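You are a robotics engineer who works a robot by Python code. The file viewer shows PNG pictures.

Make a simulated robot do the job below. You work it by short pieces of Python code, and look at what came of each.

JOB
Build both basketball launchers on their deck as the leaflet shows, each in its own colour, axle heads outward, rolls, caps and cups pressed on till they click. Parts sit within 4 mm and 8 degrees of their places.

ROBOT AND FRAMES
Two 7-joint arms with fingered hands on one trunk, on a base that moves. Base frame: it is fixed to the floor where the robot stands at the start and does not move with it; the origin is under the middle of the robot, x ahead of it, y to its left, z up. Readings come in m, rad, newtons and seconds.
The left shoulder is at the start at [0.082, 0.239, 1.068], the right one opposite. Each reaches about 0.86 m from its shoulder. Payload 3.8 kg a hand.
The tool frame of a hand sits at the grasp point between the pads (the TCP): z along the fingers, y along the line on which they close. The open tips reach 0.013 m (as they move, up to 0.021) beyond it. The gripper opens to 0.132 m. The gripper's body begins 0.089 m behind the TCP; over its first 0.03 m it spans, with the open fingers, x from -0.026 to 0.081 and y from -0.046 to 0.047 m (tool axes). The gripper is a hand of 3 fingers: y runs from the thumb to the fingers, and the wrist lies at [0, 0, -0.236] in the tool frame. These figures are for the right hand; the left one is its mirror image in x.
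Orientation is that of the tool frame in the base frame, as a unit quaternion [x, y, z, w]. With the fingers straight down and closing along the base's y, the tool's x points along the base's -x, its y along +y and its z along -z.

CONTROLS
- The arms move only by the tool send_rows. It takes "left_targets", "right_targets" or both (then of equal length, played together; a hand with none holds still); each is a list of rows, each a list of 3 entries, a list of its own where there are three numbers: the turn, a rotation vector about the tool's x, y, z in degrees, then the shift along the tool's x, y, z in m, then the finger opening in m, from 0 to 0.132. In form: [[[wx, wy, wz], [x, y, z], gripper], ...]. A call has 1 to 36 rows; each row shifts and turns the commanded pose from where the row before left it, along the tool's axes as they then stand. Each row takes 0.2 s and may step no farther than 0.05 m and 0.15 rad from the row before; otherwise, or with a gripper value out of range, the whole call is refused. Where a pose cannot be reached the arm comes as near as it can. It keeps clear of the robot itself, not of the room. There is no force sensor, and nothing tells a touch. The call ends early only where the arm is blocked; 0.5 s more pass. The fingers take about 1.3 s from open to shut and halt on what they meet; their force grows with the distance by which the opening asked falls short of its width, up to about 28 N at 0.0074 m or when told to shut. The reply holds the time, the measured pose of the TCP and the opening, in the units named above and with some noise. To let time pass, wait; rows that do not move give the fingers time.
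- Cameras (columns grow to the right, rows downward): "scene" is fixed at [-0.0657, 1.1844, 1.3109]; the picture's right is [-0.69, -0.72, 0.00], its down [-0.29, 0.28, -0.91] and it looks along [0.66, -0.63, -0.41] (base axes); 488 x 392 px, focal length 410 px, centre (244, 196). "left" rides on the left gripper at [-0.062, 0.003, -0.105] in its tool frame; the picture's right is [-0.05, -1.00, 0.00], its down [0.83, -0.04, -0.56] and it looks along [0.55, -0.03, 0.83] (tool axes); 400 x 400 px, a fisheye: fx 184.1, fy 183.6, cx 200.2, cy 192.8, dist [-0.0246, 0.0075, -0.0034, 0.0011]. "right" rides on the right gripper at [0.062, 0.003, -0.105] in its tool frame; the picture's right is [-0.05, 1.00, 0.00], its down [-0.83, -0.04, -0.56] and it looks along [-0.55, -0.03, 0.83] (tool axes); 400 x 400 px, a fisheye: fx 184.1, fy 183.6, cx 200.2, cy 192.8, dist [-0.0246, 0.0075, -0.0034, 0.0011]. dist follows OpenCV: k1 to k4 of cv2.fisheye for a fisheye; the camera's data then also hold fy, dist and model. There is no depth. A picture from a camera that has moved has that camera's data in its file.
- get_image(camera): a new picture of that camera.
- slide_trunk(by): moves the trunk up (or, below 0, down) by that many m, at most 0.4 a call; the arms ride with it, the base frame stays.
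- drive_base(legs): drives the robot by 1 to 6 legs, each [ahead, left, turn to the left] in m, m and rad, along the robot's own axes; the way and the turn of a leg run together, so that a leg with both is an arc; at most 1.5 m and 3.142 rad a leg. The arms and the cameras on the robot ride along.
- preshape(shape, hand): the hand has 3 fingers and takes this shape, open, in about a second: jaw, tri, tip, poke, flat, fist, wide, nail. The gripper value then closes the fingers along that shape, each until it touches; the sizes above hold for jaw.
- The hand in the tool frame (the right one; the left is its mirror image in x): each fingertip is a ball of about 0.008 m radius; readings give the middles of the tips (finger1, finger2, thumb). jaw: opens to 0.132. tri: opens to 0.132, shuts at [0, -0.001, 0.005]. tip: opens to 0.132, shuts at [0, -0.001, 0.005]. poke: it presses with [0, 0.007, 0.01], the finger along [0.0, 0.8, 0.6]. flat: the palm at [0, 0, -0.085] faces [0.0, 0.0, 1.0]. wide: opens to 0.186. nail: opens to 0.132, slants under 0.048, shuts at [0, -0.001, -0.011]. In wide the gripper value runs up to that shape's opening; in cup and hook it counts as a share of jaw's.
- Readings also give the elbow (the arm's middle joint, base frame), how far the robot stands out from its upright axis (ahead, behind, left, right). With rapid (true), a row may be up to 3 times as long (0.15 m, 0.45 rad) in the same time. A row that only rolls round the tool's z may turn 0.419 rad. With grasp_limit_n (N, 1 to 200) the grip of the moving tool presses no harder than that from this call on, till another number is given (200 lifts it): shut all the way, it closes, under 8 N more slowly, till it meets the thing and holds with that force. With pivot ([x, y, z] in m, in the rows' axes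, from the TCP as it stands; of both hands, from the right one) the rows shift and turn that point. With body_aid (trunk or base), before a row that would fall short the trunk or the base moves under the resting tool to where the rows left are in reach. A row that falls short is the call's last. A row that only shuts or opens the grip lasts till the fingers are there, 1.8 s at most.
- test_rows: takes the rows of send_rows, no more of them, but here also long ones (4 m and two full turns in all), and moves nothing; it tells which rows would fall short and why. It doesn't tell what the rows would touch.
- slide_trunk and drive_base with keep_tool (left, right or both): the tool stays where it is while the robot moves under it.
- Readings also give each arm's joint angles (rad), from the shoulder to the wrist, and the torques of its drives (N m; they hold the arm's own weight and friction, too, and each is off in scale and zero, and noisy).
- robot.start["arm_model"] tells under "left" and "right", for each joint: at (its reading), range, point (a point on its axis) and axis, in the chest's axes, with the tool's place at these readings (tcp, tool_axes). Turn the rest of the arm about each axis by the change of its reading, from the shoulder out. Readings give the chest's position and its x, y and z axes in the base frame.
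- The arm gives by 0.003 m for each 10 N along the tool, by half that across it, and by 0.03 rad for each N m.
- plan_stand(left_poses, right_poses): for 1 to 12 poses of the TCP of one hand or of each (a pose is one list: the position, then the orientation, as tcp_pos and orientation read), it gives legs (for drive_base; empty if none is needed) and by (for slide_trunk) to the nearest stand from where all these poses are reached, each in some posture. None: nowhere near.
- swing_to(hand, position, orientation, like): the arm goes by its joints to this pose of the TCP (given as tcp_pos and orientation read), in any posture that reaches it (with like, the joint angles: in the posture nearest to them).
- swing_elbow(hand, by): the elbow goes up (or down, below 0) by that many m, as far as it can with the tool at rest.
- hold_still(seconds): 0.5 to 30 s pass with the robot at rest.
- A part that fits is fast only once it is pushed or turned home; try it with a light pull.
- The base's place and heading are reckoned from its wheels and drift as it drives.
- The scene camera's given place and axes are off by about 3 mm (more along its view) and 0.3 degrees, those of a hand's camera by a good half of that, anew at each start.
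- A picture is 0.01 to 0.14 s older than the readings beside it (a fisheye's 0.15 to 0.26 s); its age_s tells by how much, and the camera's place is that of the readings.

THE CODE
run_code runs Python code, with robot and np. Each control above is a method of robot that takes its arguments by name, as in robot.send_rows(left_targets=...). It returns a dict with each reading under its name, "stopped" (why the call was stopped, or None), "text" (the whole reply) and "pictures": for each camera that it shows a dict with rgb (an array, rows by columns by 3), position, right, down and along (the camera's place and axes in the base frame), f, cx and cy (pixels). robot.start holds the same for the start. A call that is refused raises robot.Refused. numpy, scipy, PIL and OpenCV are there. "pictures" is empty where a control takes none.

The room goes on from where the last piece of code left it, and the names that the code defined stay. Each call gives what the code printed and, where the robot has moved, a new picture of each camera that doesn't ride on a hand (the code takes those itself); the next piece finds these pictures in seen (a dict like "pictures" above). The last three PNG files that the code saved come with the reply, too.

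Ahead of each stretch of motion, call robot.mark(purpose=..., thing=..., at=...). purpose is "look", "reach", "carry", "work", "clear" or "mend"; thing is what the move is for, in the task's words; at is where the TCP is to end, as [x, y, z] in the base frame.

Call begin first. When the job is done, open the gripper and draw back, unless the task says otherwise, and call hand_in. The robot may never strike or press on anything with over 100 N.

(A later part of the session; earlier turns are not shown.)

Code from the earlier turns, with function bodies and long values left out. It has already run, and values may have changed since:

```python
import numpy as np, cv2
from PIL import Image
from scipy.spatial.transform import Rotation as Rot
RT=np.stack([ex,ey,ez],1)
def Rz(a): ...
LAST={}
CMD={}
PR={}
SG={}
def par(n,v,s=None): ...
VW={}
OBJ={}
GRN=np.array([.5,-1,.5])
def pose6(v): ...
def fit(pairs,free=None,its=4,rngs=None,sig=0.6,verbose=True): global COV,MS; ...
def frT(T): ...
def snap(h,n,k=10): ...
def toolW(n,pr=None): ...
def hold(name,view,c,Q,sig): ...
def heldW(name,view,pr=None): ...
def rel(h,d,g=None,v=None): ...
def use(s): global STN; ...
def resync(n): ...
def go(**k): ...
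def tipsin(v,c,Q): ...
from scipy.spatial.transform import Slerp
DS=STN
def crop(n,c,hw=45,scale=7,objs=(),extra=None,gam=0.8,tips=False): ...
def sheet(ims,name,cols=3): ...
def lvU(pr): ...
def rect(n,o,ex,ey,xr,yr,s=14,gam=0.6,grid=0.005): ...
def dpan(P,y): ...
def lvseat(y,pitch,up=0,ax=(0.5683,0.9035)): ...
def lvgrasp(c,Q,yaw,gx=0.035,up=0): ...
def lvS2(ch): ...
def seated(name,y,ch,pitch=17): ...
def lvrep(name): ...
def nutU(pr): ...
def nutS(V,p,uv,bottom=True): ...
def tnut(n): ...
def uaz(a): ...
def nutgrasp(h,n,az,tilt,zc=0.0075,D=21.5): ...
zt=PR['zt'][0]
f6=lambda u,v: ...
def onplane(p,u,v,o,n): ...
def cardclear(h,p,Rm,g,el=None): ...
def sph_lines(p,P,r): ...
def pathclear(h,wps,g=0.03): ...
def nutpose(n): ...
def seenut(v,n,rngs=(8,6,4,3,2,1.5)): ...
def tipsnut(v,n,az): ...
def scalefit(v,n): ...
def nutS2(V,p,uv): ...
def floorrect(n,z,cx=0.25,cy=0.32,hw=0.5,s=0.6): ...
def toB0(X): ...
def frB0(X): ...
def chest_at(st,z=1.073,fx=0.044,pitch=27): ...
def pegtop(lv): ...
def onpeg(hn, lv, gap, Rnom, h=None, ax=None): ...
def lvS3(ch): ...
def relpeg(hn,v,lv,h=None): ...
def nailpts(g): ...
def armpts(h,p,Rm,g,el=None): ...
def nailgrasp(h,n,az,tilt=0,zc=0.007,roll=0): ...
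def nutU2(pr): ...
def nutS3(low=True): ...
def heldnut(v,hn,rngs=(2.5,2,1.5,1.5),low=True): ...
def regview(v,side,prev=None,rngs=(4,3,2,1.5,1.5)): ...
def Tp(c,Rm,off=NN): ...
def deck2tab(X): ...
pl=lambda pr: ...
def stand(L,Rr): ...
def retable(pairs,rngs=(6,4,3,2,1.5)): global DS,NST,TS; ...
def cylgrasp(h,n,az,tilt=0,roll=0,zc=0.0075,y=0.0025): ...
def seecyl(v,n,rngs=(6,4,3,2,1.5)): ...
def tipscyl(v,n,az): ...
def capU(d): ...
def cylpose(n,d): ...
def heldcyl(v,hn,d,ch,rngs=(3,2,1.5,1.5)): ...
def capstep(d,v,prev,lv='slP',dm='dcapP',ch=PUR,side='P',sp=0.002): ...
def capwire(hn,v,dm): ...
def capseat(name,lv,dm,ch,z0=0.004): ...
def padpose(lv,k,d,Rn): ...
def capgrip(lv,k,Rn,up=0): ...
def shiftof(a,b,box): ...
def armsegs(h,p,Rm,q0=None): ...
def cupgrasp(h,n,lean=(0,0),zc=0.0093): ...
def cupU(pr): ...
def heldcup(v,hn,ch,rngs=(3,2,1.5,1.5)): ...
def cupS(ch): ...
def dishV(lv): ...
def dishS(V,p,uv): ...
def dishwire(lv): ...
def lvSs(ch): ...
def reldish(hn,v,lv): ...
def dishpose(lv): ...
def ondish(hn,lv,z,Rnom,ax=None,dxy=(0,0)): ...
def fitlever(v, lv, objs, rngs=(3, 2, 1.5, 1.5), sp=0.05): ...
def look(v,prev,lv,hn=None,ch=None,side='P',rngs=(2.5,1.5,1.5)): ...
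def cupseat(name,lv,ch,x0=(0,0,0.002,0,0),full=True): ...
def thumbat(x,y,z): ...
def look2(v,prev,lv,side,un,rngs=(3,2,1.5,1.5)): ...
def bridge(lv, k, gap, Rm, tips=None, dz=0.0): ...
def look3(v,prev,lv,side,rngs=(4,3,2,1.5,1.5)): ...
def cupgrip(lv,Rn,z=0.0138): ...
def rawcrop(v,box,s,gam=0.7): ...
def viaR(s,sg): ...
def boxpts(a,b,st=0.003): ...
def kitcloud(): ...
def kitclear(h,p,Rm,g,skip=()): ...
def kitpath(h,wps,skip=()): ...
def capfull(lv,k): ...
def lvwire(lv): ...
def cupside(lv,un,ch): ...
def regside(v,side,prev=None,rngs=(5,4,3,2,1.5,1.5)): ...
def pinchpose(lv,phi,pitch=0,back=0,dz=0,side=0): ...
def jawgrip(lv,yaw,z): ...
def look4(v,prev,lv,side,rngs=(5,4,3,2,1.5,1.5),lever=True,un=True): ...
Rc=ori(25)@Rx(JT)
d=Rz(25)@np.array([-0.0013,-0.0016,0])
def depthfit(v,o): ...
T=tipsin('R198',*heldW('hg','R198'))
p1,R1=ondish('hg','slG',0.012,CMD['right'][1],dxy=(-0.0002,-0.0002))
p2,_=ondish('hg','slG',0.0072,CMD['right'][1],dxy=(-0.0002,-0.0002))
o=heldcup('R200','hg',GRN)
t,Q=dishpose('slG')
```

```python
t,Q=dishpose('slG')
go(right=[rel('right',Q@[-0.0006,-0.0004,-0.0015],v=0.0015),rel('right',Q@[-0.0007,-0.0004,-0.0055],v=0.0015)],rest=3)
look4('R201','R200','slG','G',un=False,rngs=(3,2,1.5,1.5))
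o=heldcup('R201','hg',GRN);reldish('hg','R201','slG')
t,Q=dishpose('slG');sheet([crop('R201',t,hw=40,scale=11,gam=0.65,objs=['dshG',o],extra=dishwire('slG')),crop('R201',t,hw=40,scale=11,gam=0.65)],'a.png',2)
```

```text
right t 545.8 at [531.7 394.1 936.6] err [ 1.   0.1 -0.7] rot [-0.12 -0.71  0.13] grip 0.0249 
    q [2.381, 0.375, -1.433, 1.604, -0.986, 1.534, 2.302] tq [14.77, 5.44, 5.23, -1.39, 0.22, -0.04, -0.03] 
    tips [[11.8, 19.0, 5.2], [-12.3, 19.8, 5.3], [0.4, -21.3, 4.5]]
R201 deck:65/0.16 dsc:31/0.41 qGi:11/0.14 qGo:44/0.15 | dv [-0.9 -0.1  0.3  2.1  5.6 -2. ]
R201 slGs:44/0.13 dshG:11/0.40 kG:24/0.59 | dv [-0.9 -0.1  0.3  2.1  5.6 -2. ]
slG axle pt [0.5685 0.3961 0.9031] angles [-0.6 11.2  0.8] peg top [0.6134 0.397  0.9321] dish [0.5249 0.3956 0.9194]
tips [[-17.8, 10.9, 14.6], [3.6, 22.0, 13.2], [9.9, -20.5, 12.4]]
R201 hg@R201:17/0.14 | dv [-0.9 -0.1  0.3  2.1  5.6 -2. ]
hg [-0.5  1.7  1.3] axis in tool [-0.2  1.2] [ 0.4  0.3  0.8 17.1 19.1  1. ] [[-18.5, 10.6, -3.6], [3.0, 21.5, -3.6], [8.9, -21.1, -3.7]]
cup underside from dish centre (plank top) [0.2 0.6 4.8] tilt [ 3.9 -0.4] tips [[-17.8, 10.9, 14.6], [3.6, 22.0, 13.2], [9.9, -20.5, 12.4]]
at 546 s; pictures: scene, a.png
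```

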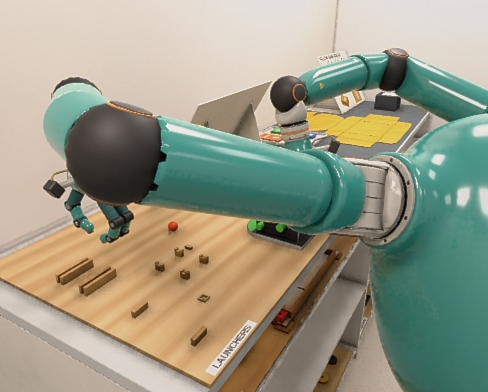

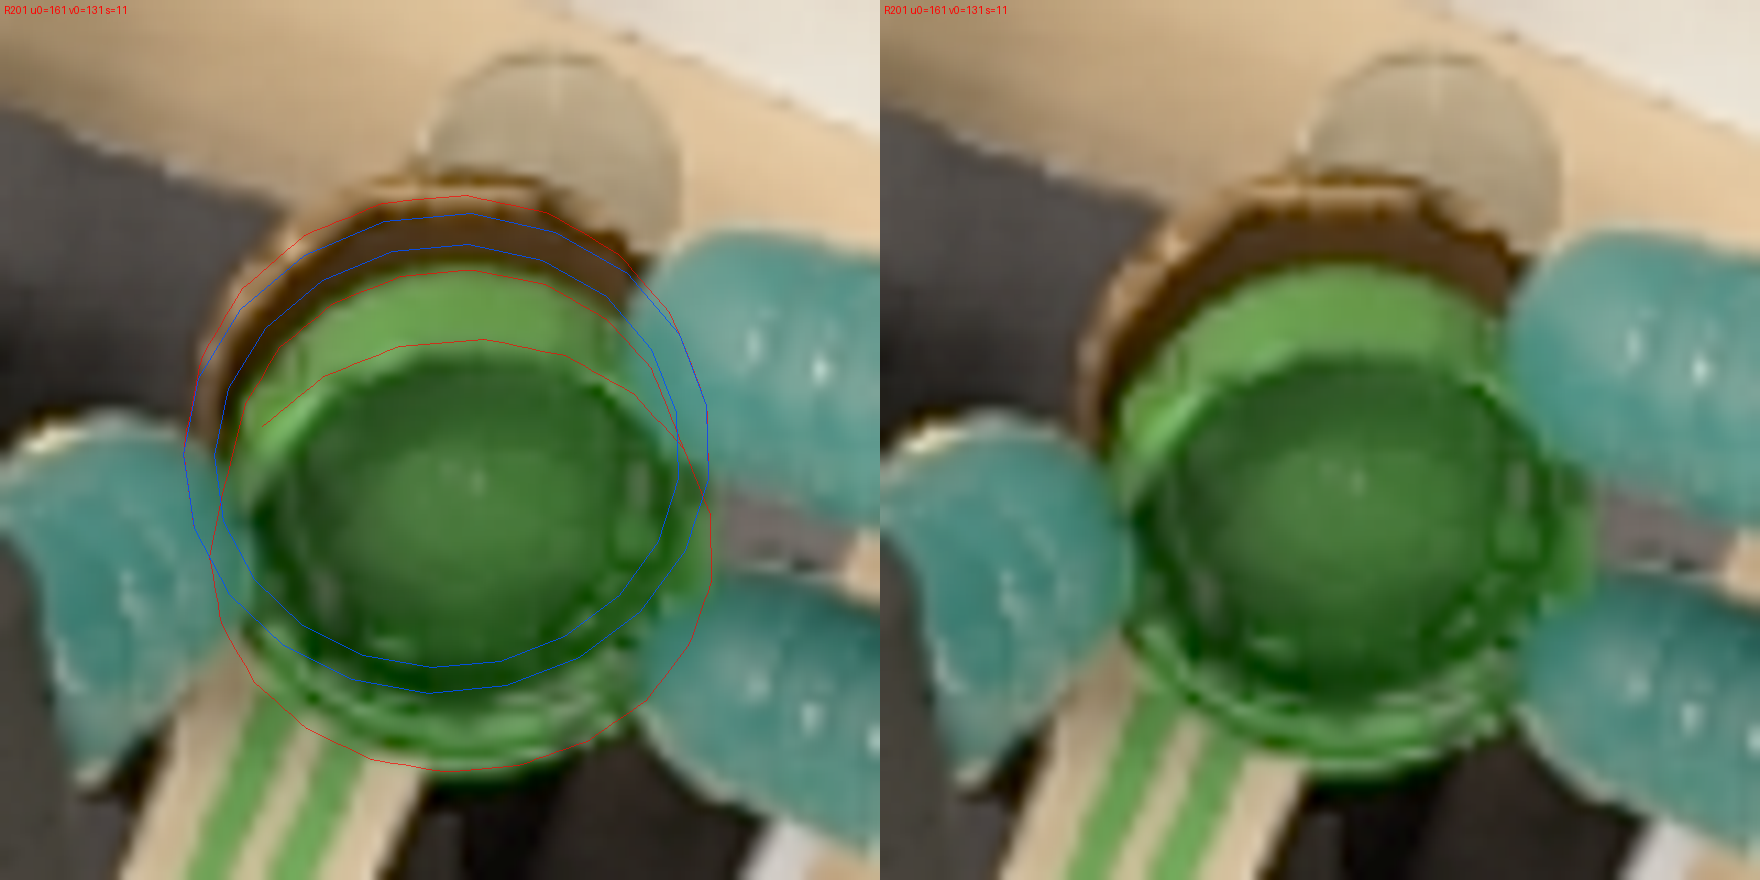

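```python
slG1=PR['slG'].copy()
def hinge(lv,name,axpt):
    # lever pose from hinge angle, y shift and yaw about the axle point
    pass
res={}
for ang in(9,10,11):
    c,Q=lvseat(0.396,ang,0,(0.568,0.9032));par('slG',np.r_[c,-0.01,np.radians(ang),0.003],[0.0005,0.001,0.0003,0.005,0.03,0.01])
    fit([('R201',x) for x in['slGs','dshG','kG']],free=lambda n:n=='slG',its=4,rngs=[2,1.5,1.5,1.5]);lvrep('slG');reldish('hg','R201','slG');res[ang]=PR['slG'].copy()
PR['slG']=res[9]
t,Q=dishpose('slG');sheet([crop('R201',t,hw=40,scale=11,gam=0.65,objs=['dshG',o],extra=dishwire('slG')),crop('R201',pose6(PR['slG'])[0],hw=88,scale=5,gam=0.65,objs=['slGs','kG','qGo','qGi'],extra=lvwire('slG'))],'a.png',2)
sheet([rawcrop(x,(160,128,240,208),7) for x in('R193','R200','R201')],'b.png',3)
```

```text
R201 slGs:44/0.14 dshG:12/0.40 kG:24/0.24 | dv [-0.9 -0.1  0.3  2.1  5.6 -2. ]
slG axle pt [0.5677 0.396  0.9032] angles [-0.5  6.7 -0.1] peg top [0.6102 0.3962 0.9356] dish [0.523  0.3962 0.916 ]
cup underside from dish centre (plank top) [ 2.1 -0.   8.4] tilt [ 8.4 -0.1] tips [[-15.2, 10.0, 19.5], [5.7, 21.5, 16.4], [12.6, -20.9, 15.2]]
R201 slGs:44/0.13 dshG:11/0.46 kG:24/0.26 | dv [-0.9 -0.1  0.3  2.1  5.6 -2. ]
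slG axle pt [0.5678 0.396  0.9031] angles [-0.5  6.9 -0. ] peg top [0.6104 0.3963 0.9355] dish [0.5231 0.3961 0.9161]
cup underside from dish centre (plank top) [2.  0.  8.2] tilt [ 8.3 -0.1] tips [[-15.4, 10.1, 19.3], [5.7, 21.6, 16.3], [12.5, -20.9, 15.1]]
R201 slGs:45/0.15 dshG:11/0.54 kG:24/0.25 | dv [-0.9 -0.1  0.3  2.1  5.6 -2. ]
slG axle pt [0.5678 0.396  0.9032] angles [-0.5  7.1  0. ] peg top [0.6105 0.3963 0.9353] dish [0.5232 0.3961 0.9163]
cup underside from dish centre (plank top) [1.9 0.1 8.1] tilt [ 8.  -0.1] tips [[-15.5, 10.2, 19.1], [5.6, 21.6, 16.1], [12.4, -20.8, 14.9]]
at 546 s; pictures: a.png, b.png
```

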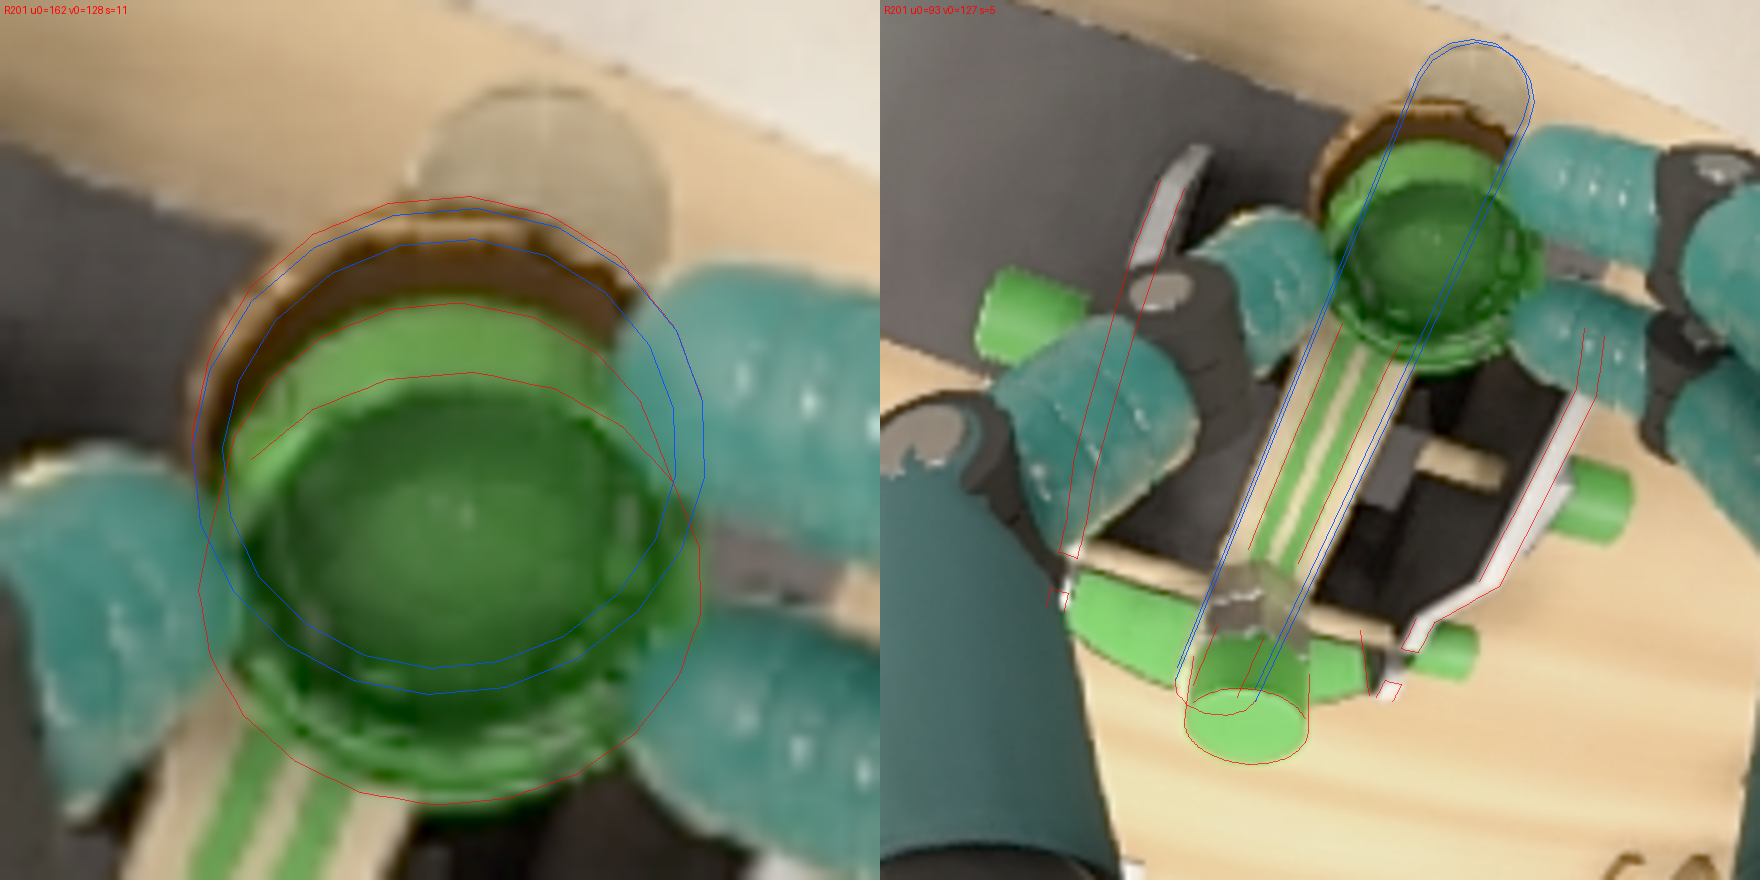

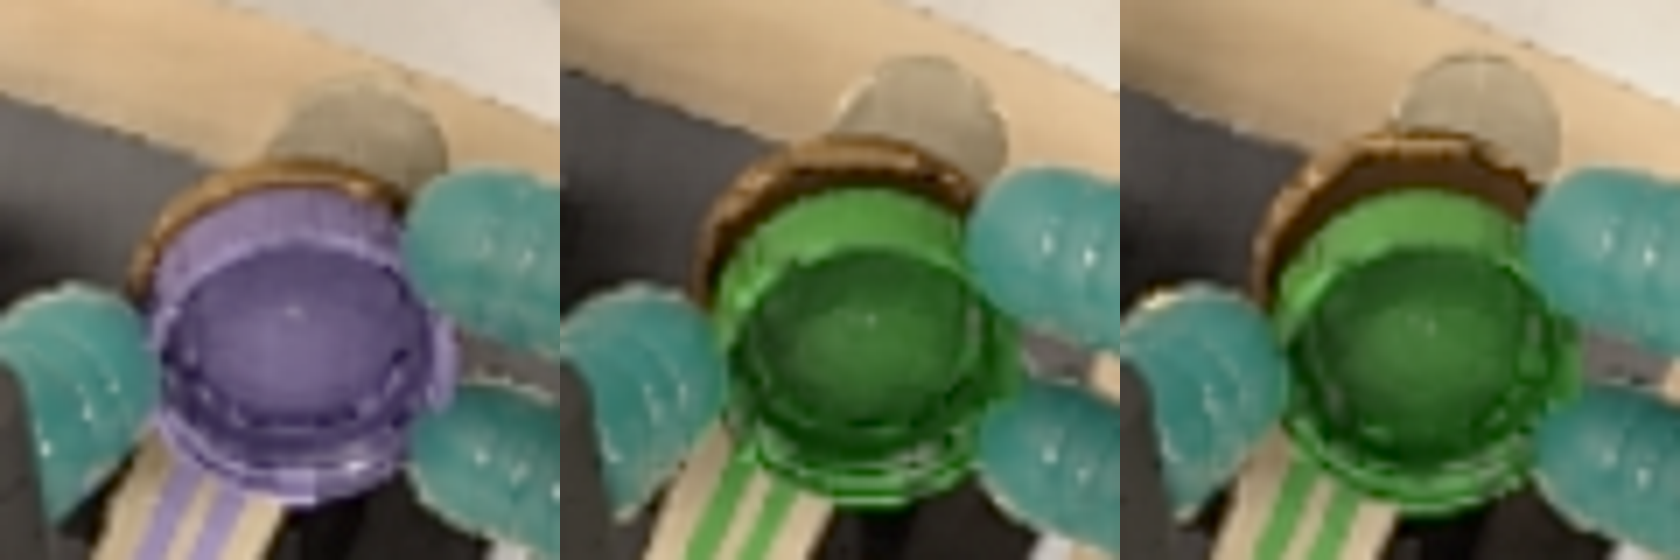

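```python
c,Q=lvseat(0.396,15.5,0,(0.568,0.9032));par('slG',np.r_[c,-0.01,np.radians(15.5),0.002],[0.0005,0.001,0.0003,0.005,0.01,0.01]);t,Q=dishpose('slG')
robot.mark(purpose='mend',thing='green cup',at=CMD['right'][0].tolist())
go(right=[rel('right',Q@[-0.0008,0,0.0052],v=0.002)],rest=3)
look4('R202','R200','slG','G',un=False,rngs=(3,2,1.5,1.5))
o=heldcup('R202','hg',GRN);reldish('hg','R202','slG')
t,Q=dishpose('slG');sheet([crop('R202',t,hw=40,scale=11,gam=0.65,objs=['dshG',o],extra=dishwire('slG')),crop('R202',t,hw=40,scale=11,gam=0.65)],'a.png',2)
sheet([rawcrop(x,(160,128,240,208),7) for x in('R193','R200','R202')],'b.png',3)
```

```text
right t 547.5 at [533.5 394.8 942.1] err [ 2.2  0.8 -0.5] rot [-0.12 -0.71  0.13] grip 0.0249 
    q [2.388, 0.375, -1.428, 1.595, -0.979, 1.543, 2.299] tq [14.26, 5.34, 5.3, -1.7, 0.3, -0.05, -0.09] 
    tips [[11.8, 19.0, 5.2], [-12.3, 19.8, 5.3], [0.4, -21.3, 4.5]]
R202 deck:68/0.17 dsc:33/0.38 qGi:15/0.10 qGo:43/0.14 | dv [-1.6 -0.7 -0.1  1.   5.  -0.3]
R202 slGs:39/0.13 dshG:13/0.26 kG:20/0.17 | dv [-1.6 -0.7 -0.1  1.   5.  -0.3]
slG axle pt [0.5677 0.3963 0.9031] angles [-0.5 15.1 -0.1] peg top [0.6145 0.3964 0.9291] dish [0.5254 0.3966 0.9223]
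tips [[-19.1, 10.1, 16.0], [2.1, 21.6, 15.9], [9.1, -20.8, 15.8]]
R202 hg@R202:19/0.28 | dv [-1.6 -0.7 -0.1  1.   5.  -0.3]
hg [-0.   1.9  1.1] axis in tool [-0.4  1.6] [ 0.4  0.3  0.8 17.  17.6  1. ] [[-18.0, 10.6, -3.6], [3.5, 21.5, -3.6], [9.4, -21.1, -4.0]]
cup underside from dish centre (plank top) [-0.9 -0.1  7.6] tilt [0.  0.4] tips [[-19.1, 10.1, 16.0], [2.1, 21.6, 15.9], [9.1, -20.8, 15.8]]
at 548 s; pictures: scene, a.png, b.png
```

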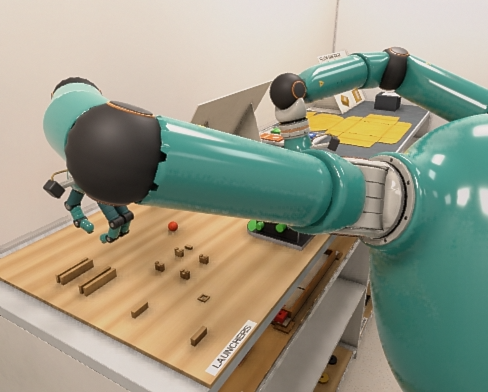

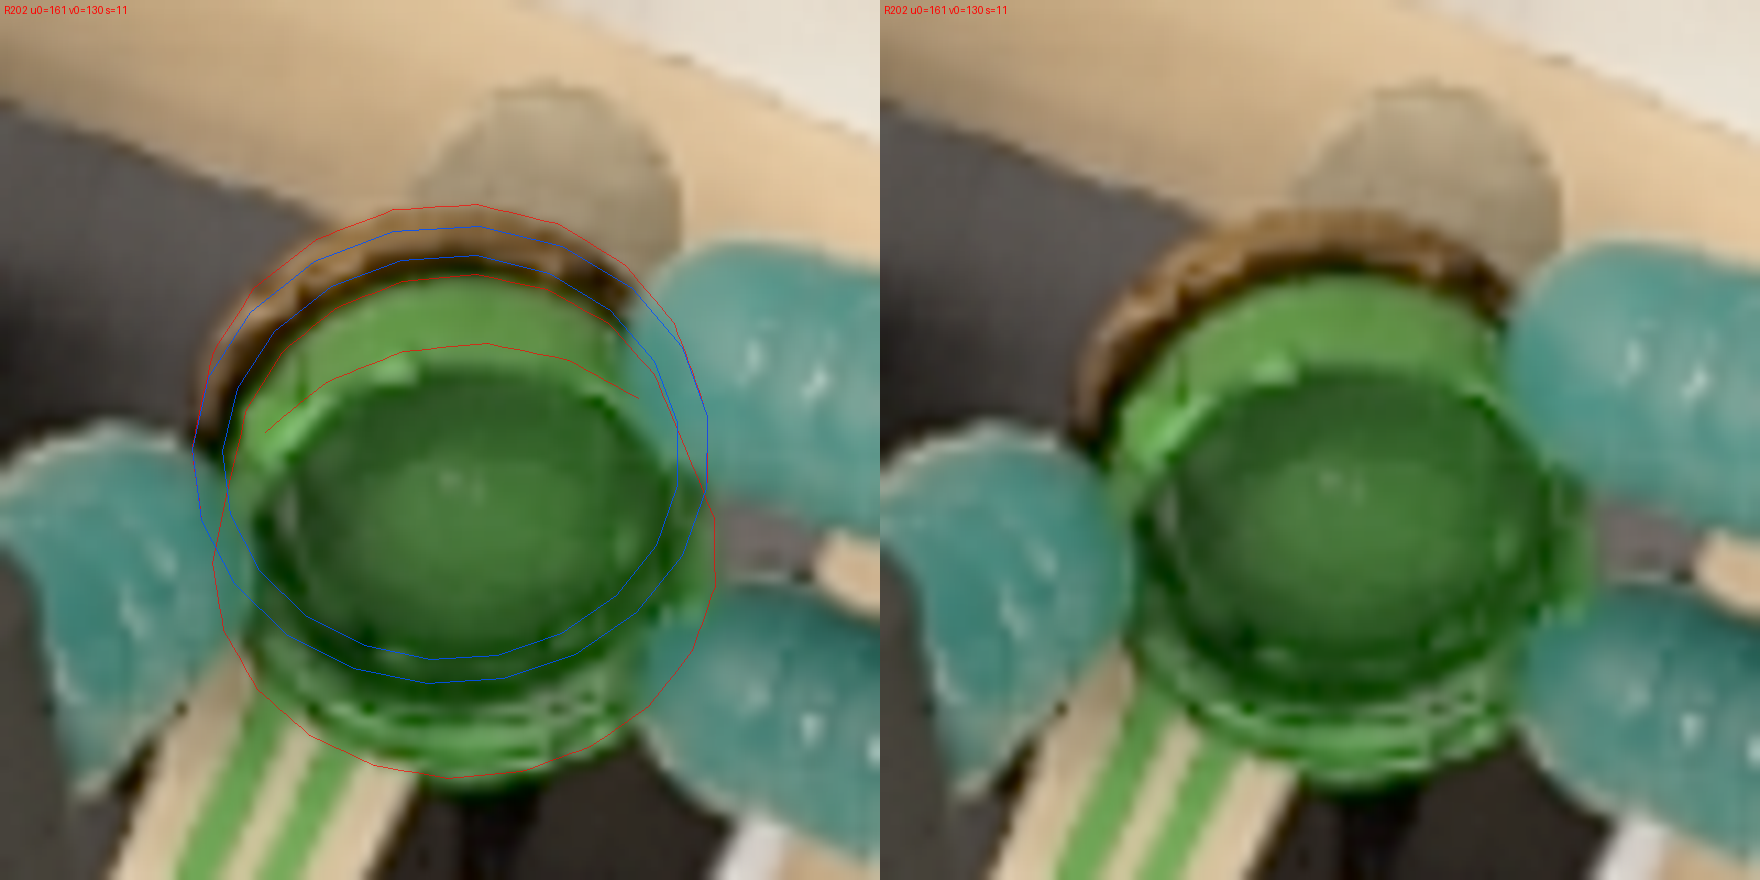

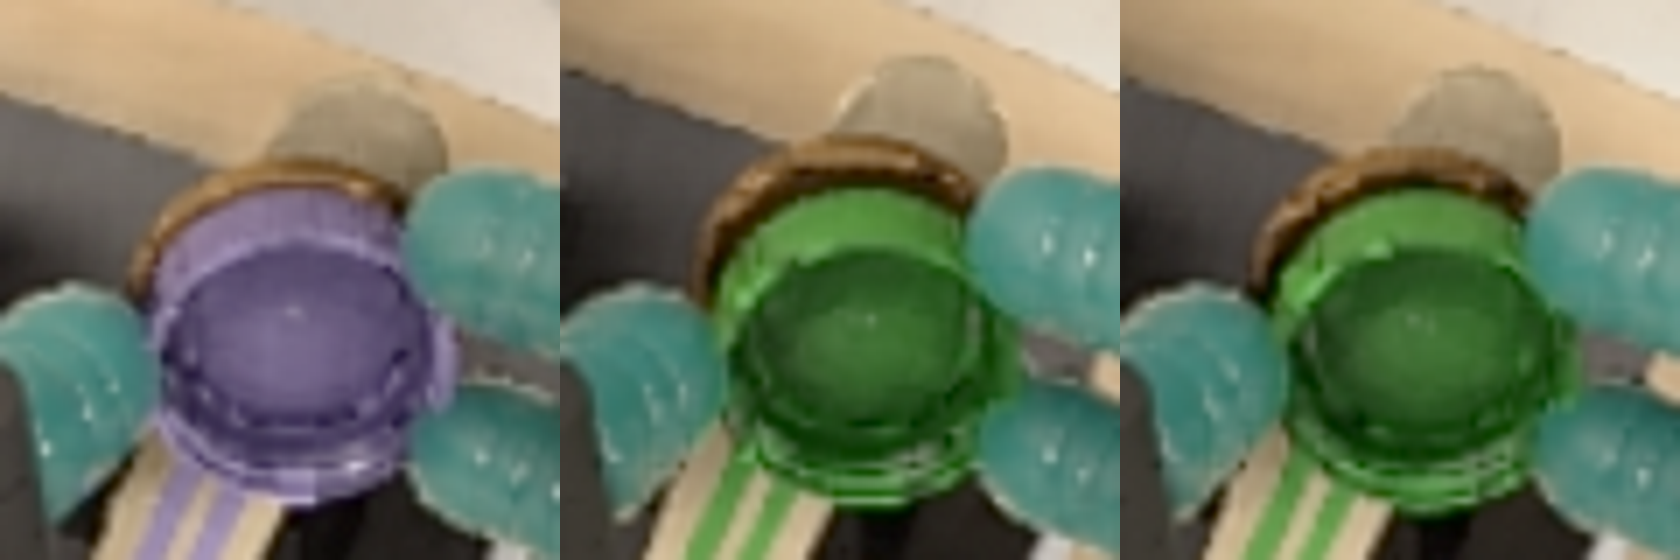

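```python
t,Q=dishpose('slG')
robot.mark(purpose='carry',thing='green cup',at=(CMD['right'][0]-RT@Q[:,2]*0.005).tolist())
go(right=[rel('right',Q@[-0.0001,0,-0.0052],v=0.0013)],rest=3)
v='R203';snap('right',v);SG['v_'+v][1][:]=[0.002]*3+[0.005]*3;PR['v_'+v][:]=PR['v_R202']
fit([(v,x) for x in['deck','dsc','qGi','qGo']],free=lambda n:n=='v_'+v,its=3,rngs=[3,2,1.5])
def scanlever(v,lv,side,angs=(6,8,10,12,14,15.5),y=0.396,ax=(0.5679,0.9032),roll=-0.01):
    best=None
    for ang in angs:
        c,Q=lvseat(y,ang,0,ax);par(lv,np.r_[c,roll,np.radians(ang),0.003],[0.0005,0.001,0.0003,0.005,0.03,0.01])
        fit([(v,x) for x in[lv+'s','dsh'+side,'k'+side]],free=lambda n:n==lv,its=3,rngs=[2,1.5,1.5],verbose=False)
        sc=sum((1/(1+(m['r']/0.5)**2)).sum() for m in MS)
        if best is None or sc>best[0]: best=(sc,PR[lv].copy())
    PR[lv]=best[1];lvrep(lv)
scanlever(v,'slG','G')
o=heldcup(v,'hg',GRN);reldish('hg',v,'slG')
t,Q=dishpose('slG');sheet([crop(v,t,hw=40,scale=11,gam=0.65,objs=['dshG',o],extra=dishwire('slG')),crop(v,t,hw=40,scale=11,gam=0.65)],'a.png',2)
sheet([rawcrop(x,(160,128,240,208),7) for x in('R193','R202',v)],'b.png',3)
```

```text
right t 549.4 at [530.8 394.9 937.6] err [0.9 1.  0. ] rot [-0.12 -0.71  0.13] grip 0.025 
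    q [2.381, 0.377, -1.433, 1.609, -0.986, 1.532, 2.306] tq [14.38, 5.58, 4.53, -1.56, 0.21, 0.15, -0.13] 
    tips [[11.8, 19.0, 5.2], [-12.3, 19.8, 5.3], [0.4, -21.3, 4.5]]
R203 deck:61/0.26 dsc:31/0.33 qGi:15/0.13 qGo:44/0.23 | dv [-1.3 -0.6  0.2  0.1  6.6  1.2]
slG axle pt [0.5676 0.3961 0.9032] angles [-0.5  7.8  0.1] peg top [0.6107 0.3964 0.9349] dish [0.5231 0.3961 0.9169]
R203 hg@R203:18/0.11 | dv [-1.3 -0.6  0.2  0.1  6.6  1.2]
hg [-0.5  1.7  1.3] axis in tool [-0.5  1.5] [ 0.4  0.3  0.8 16.9 19.   1. ] [[-18.5, 10.6, -3.5], [3.0, 21.5, -3.4], [8.9, -21.1, -3.8]]
cup underside from dish centre (plank top) [ 0.2 -0.   7.7] tilt [7.5 0.4] tips [[-17.3, 10.2, 18.5], [3.8, 21.6, 15.8], [10.7, -20.8, 14.8]]
at 549 s; pictures: scene, a.png, b.png
```

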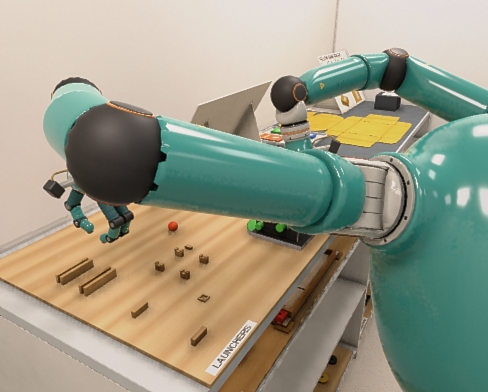

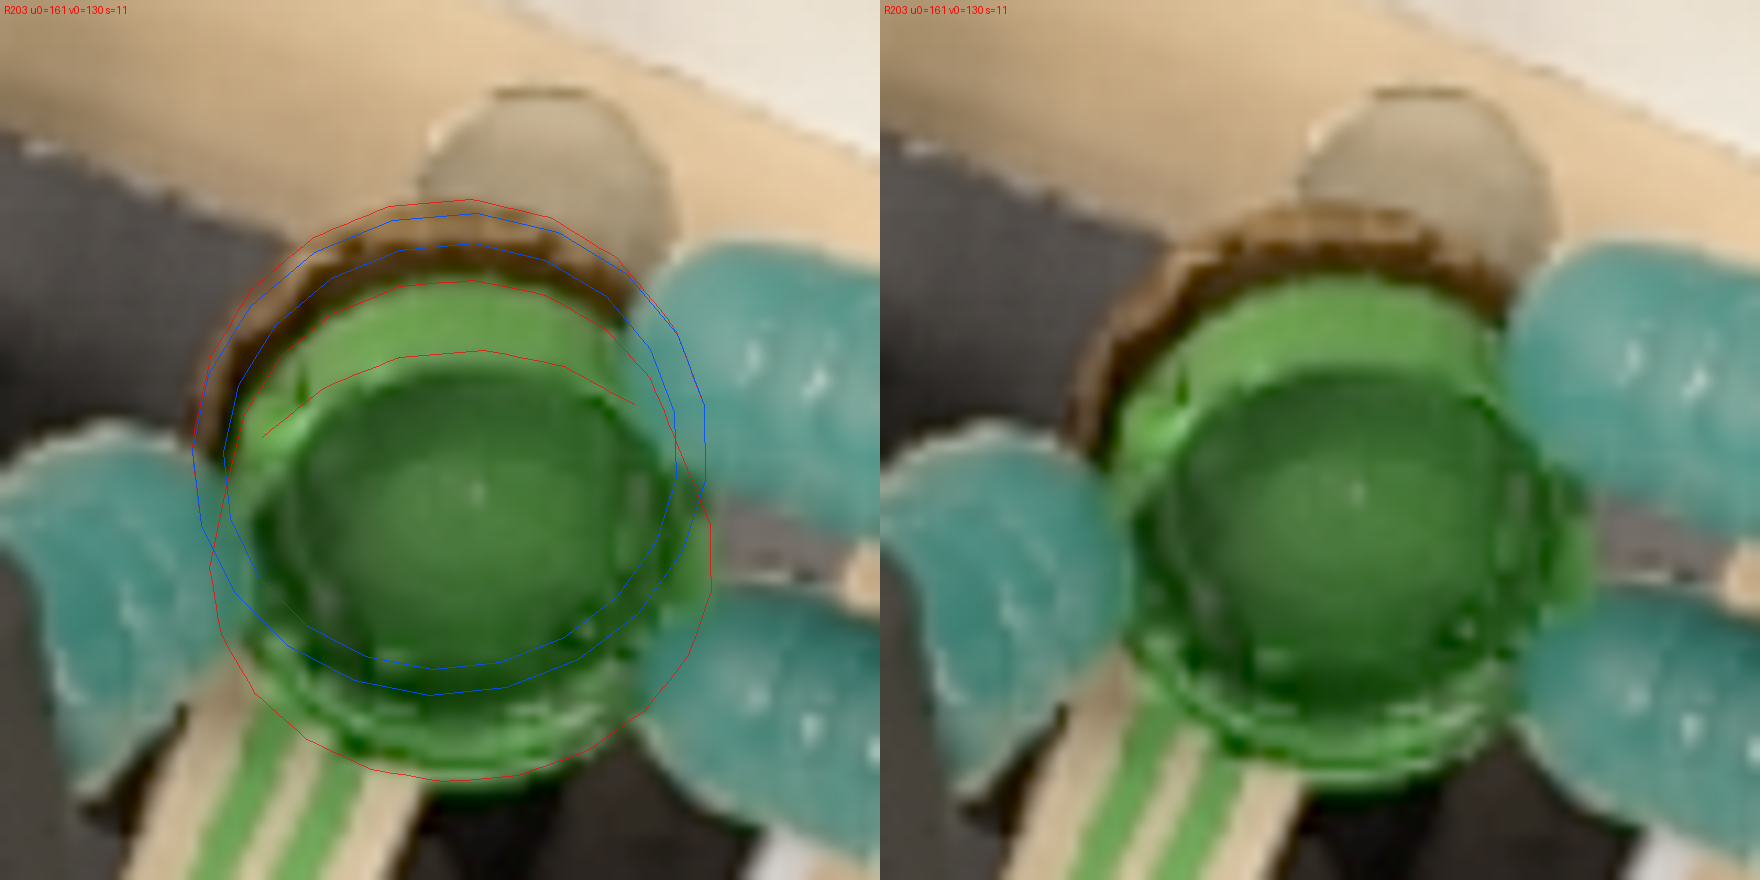

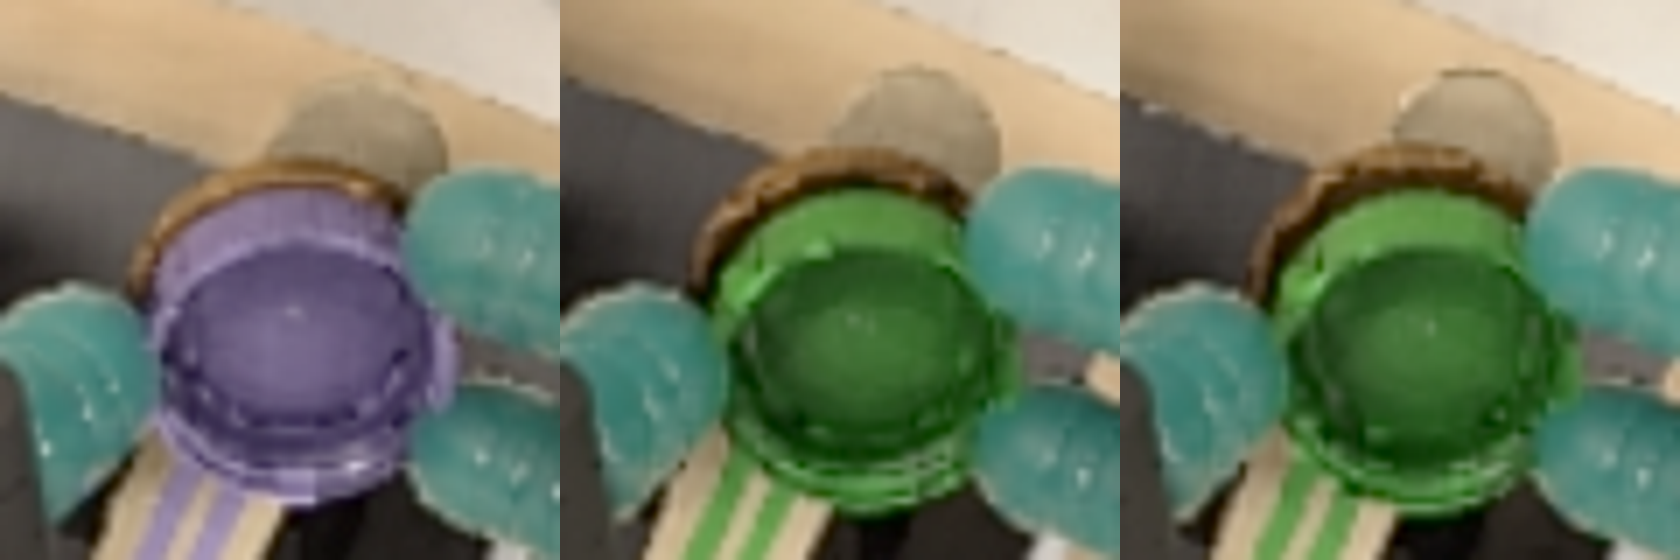

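```python
print([np.round(toolW(x)[0]*1000,1).tolist() for x in('R200','R201','R202','R203')])
robot.mark(purpose='mend',thing='green cup',at=CMD['right'][0].tolist())
go(right=[rel('right',[-0.0017,-0.0007,0.0008],v=0.001)],rest=3)
def look5(v,prev):
    snap('right',v);SG['v_'+v][1][:]=[0.002]*3+[0.005]*3;PR['v_'+v][:]=PR['v_'+prev]
    fit([(v,x) for x in['deck','dsc','qGi','qGo']],free=lambda n:n=='v_'+v,its=3,rngs=[3,2,1.5]);print(np.round(toolW(v)[0]*1000,1))
    scanlever(v,'slG','G');o=heldcup(v,'hg',GRN);reldish('hg',v,'slG')
    t,Q=dishpose('slG');sheet([crop(v,t,hw=40,scale=11,gam=0.65,objs=['dshG',o],extra=dishwire('slG')),crop(v,t,hw=40,scale=11,gam=0.65)],'a.png',2)
    sheet([rawcrop(x,(160,128,240,208),7) for x in('R193',prev,v)],'b.png',3)
look5('R204','R203')
```

```text
[[532.9, 394.7, 942.1], [530.4, 394.6, 936.7], [531.3, 395.0, 942.2], [528.8, 394.6, 937.1]]
right t 550.9 at [529.9 392.1 938.2] err [ 1.7 -1.2 -0.2] rot [-0.12 -0.71  0.13] grip 0.0254 
    q [2.382, 0.38, -1.431, 1.616, -0.984, 1.532, 2.307] tq [15.03, 5.92, 5.26, -1.85, 0.41, 0.05, -0.05] 
    tips [[11.8, 19.0, 5.2], [-12.3, 19.8, 5.3], [0.4, -21.3, 4.5]]
R204 deck:64/0.29 dsc:31/0.42 qGi:12/0.14 qGo:45/0.18 | dv [-1.5 -0.  -0.1  0.8  6.7  1.3]
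[527.4 393.6 938.2]
slG axle pt [0.5671 0.3959 0.903 ] angles [-0.5  9.6  0.8] peg top [0.6112 0.3968 0.9333] dish [0.5231 0.3954 0.9181]
R204 hg@R204:19/0.30 | dv [-1.5 -0.  -0.1  0.8  6.7  1.3]
hg [-0.5  1.5  1.6] axis in tool [-0.5  1.6] [ 0.4  0.3  0.8 18.1 18.5  1. ] [[-18.6, 10.7, -3.2], [2.9, 21.6, -3.1], [8.9, -21.0, -3.5]]
cup underside from dish centre (plank top) [-1.3 -0.5  7.1] tilt [5.7 0.2] tips [[-19.1, 9.9, 17.7], [2.2, 21.2, 15.6], [8.6, -21.3, 14.7]]
at 551 s; pictures: scene, a.png, b.png
```

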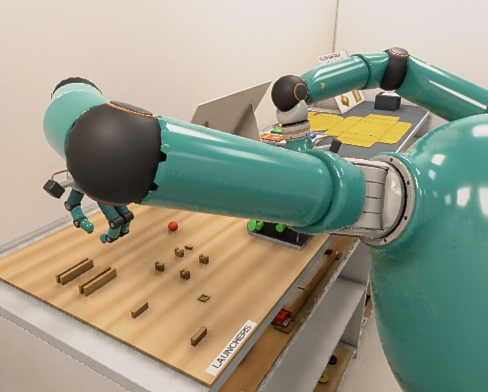

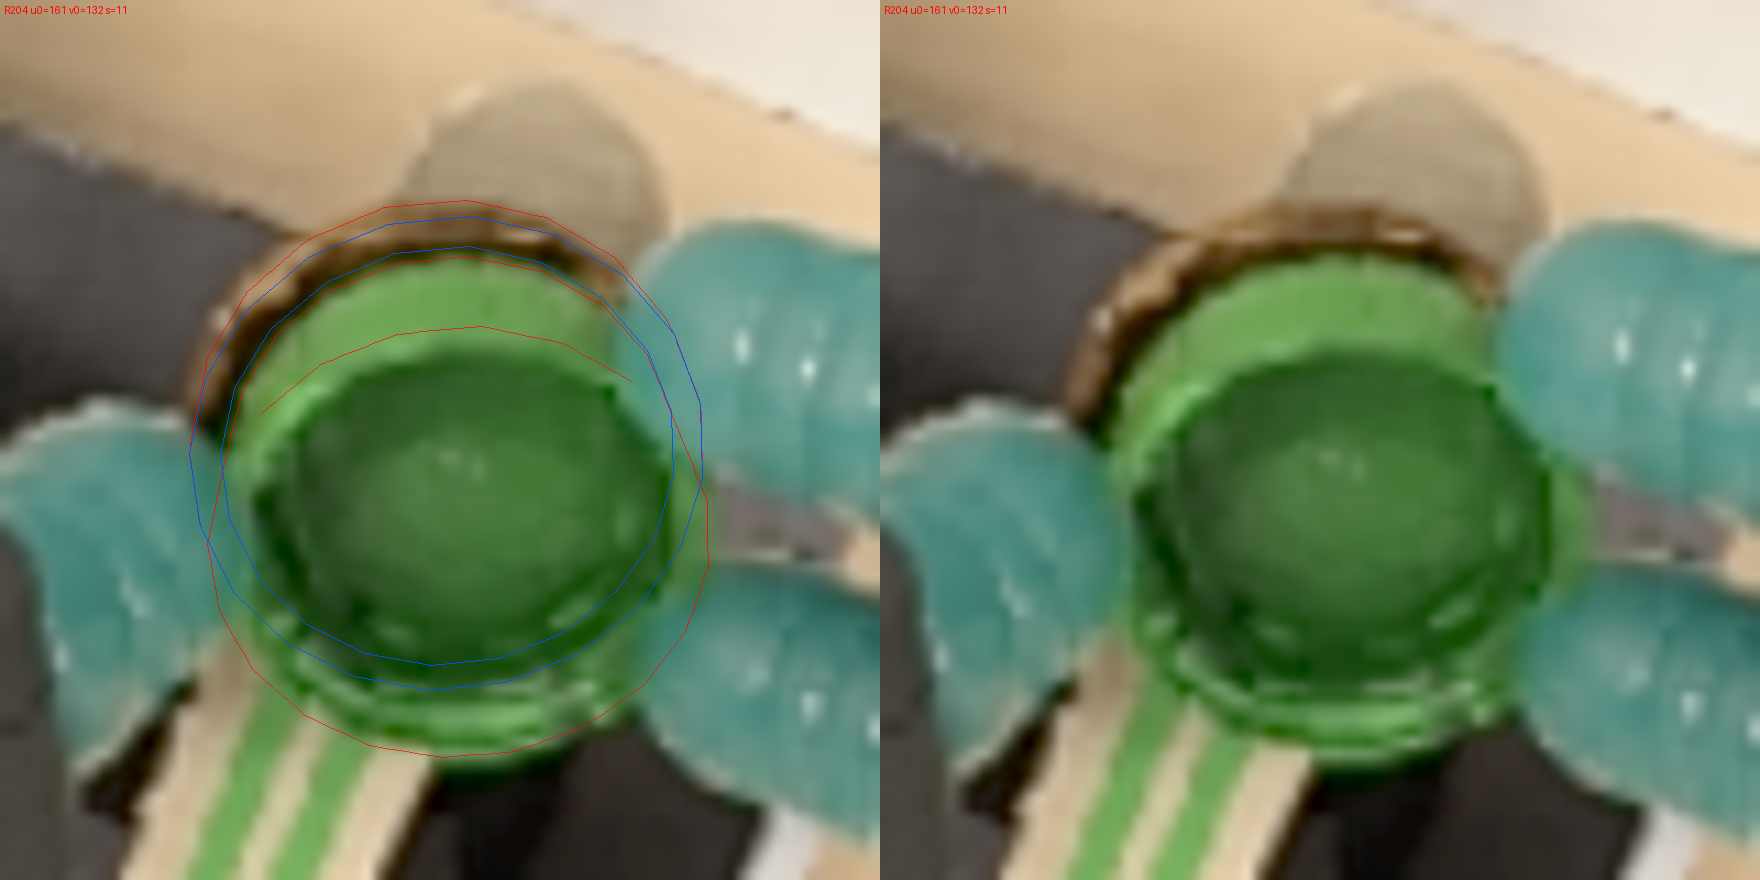

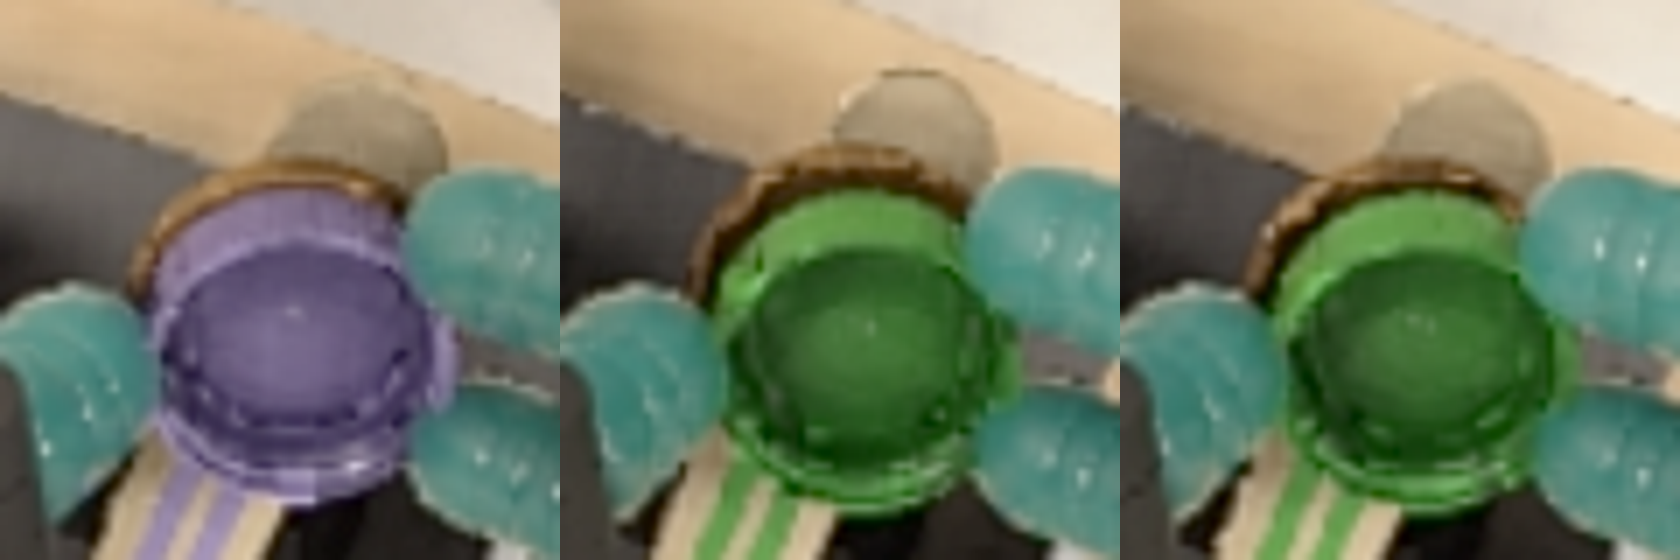

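```python
keepG=PR['slG'].copy();keepP=PR['slP'].copy()
# nose arc as an extra feature
def noseV(lv):
    def V(pr):
        c,Q=pose6(pr[lv]);L,r=pr['nose'];U=np.array([[-L+r-r*np.sin(a),-r*np.cos(a),0] for a in np.linspace(0,np.pi,11)]+[[-L+r,0,0]]);return U@Q.T+c
    return V
par('nose',[0.072,0.0091],[0.002,0.0005])
def noseS(V,p,uv): return [(i,i+1,11,np.array([1.5,0,-1.0])) for i in range(10)]
noseS.chroma=True
OBJ['nsG']=(['slG','nose'],noseV('slG'),noseS);OBJ['nsP']=(['slP','nose'],noseV('slP'),noseS)
for v,lv,s,a0 in(('R192','slP','P',15.5),('R195','slP','P',15.5),('R199','slG','G',15.5),('R200','slG','G',15.5),('R201','slG','G',7),('R202','slG','G',15),('R203','slG','G',8),('R204','slG','G',10)):
    c,Q=lvseat(0.396 if s=='G' else 0.184,a0,0,(0.568,0.9031));par(lv,np.r_[c,-0.01 if s=='G' else 0.015,np.radians(a0),0.003],[0.002,0.002,0.003,0.005,0.04,0.02])
    fit([(v,x) for x in[lv+'s','dsh'+s,'k'+s,'ns'+s]],free=lambda n:n==lv,its=4,rngs=[2.5,2,1.5,1.5],verbose=False);print(v,[(m['o'],len(m['r']),round(float(np.median(np.abs(m['r']))),2)) for m in MS],np.round(COV[lv]*1000,1));lvrep(lv);print('   tips z',tipsin(v,*dishpose(lv))[:,2])
PR['slG']=keepG;PR['slP']=keepP
def lanc(v,box,s,gam=0.6):
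    u0,v0,u1,v1=box;src=(255*(VW[v]['p']['rgb']/255.)**gam).astype(np.uint8);return Image.fromarray(src[v0:v1,u0:u1]).resize(((u1-u0)*s,(v1-v0)*s),Image.LANCZOS)
sheet([lanc(x,(172,134,230,176),10) for x in('R193','R200','R201','R202','R203','R204')],'a.png',3)
```

```text
R192 [('slPs', 37, 0.09), ('dshP', 19, 0.3), ('kP', 21, 0.1), ('nsP', 9, 0.51)] [ 0.3  0.2  0.6  4.4 14.1  4. ]
slP axle pt [0.5689 0.1835 0.9035] angles [ 0.8 15.9  0.1] peg top [0.616  0.1833 0.9288] dish [0.5268 0.1832 0.9233]
   tips z [22.6 23.5 23.1]
R195 [('slPs', 39, 0.12), ('dshP', 17, 0.2), ('kP', 23, 0.16), ('nsP', 10, 0.27)] [ 0.3  0.2  0.6  4.3 13.1  3.6]
slP axle pt [0.5691 0.1841 0.9026] angles [ 0.8 15.6 -0.5] peg top [0.6161 0.1834 0.9282] dish [0.5269 0.1842 0.9221]
   tips z [10.6 10.9 10.8]
R199 [('slGs', 33, 0.08), ('dshG', 18, 0.23), ('kG', 21, 0.2), ('nsG', 10, 0.73)] [0.2 0.1 0.5 4.5 9.7 3.7]
slG axle pt [0.5683 0.396  0.9028] angles [-0.6 15.4  0.2] peg top [0.6152 0.3964 0.9285] dish [0.526  0.3961 0.9222]
   tips z [30.1 30.3 29.9]
R200 [('slGs', 39, 0.12), ('dshG', 14, 0.2), ('kG', 20, 0.15), ('nsG', 10, 0.4)] [ 0.2  0.1  0.5  4.4 11.   3.4]
slG axle pt [0.5682 0.3961 0.9025] angles [-0.5 14.9  0.1] peg top [0.6149 0.3965 0.9286] dish [0.5258 0.3962 0.9216]
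   tips z [17.1 16.9 16.7]
R201 [('slGs', 44, 0.13), ('dshG', 12, 0.38), ('kG', 24, 0.23), ('nsG', 10, 0.45)] [ 0.2  0.1  0.4  4.3 11.1  3.2]
slG axle pt [0.5678 0.396  0.9031] angles [-0.4  6.2  0.1] peg top [0.61   0.3963 0.9359] dish [0.523  0.396  0.9155]
   tips z [20.1 16.8 15.6]
R202 [('slGs', 38, 0.14), ('dshG', 11, 0.21), ('kG', 20, 0.1), ('nsG', 9, 0.17)] [ 0.3  0.1  0.6  4.4 14.4  4. ]
slG axle pt [0.5682 0.3964 0.9023] angles [-0.5 14.4 -0.1] peg top [0.6147 0.3966 0.9288] dish [0.5257 0.3967 0.921 ]
   tips z [17.3 17.1 16.9]
R203 [('slGs', 44, 0.1), ('dshG', 11, 0.3), ('kG', 24, 0.16), ('nsG', 9, 0.35)] [ 0.2  0.1  0.4  4.3 14.3  3.7]
slG axle pt [0.5676 0.396  0.9031] angles [-0.5  7.6  0.1] peg top [0.6106 0.3964 0.9349] dish [0.5232 0.3961 0.9166]
   tips z [18.8 16.  15. ]
R204 [('slGs', 44, 0.12), ('dshG', 10, 0.23), ('kG', 24, 0.28), ('nsG', 9, 0.2)] [0.2 0.1 0.4 4.3 9.7 3.1]
slG axle pt [0.5673 0.3959 0.9026] angles [-0.5  9.3  1.2] peg top [0.6112 0.3971 0.9331] dish [0.5232 0.3951 0.9174]
   tips z [18.4 16.3 15.3]
at 551 s; pictures: a.png
```

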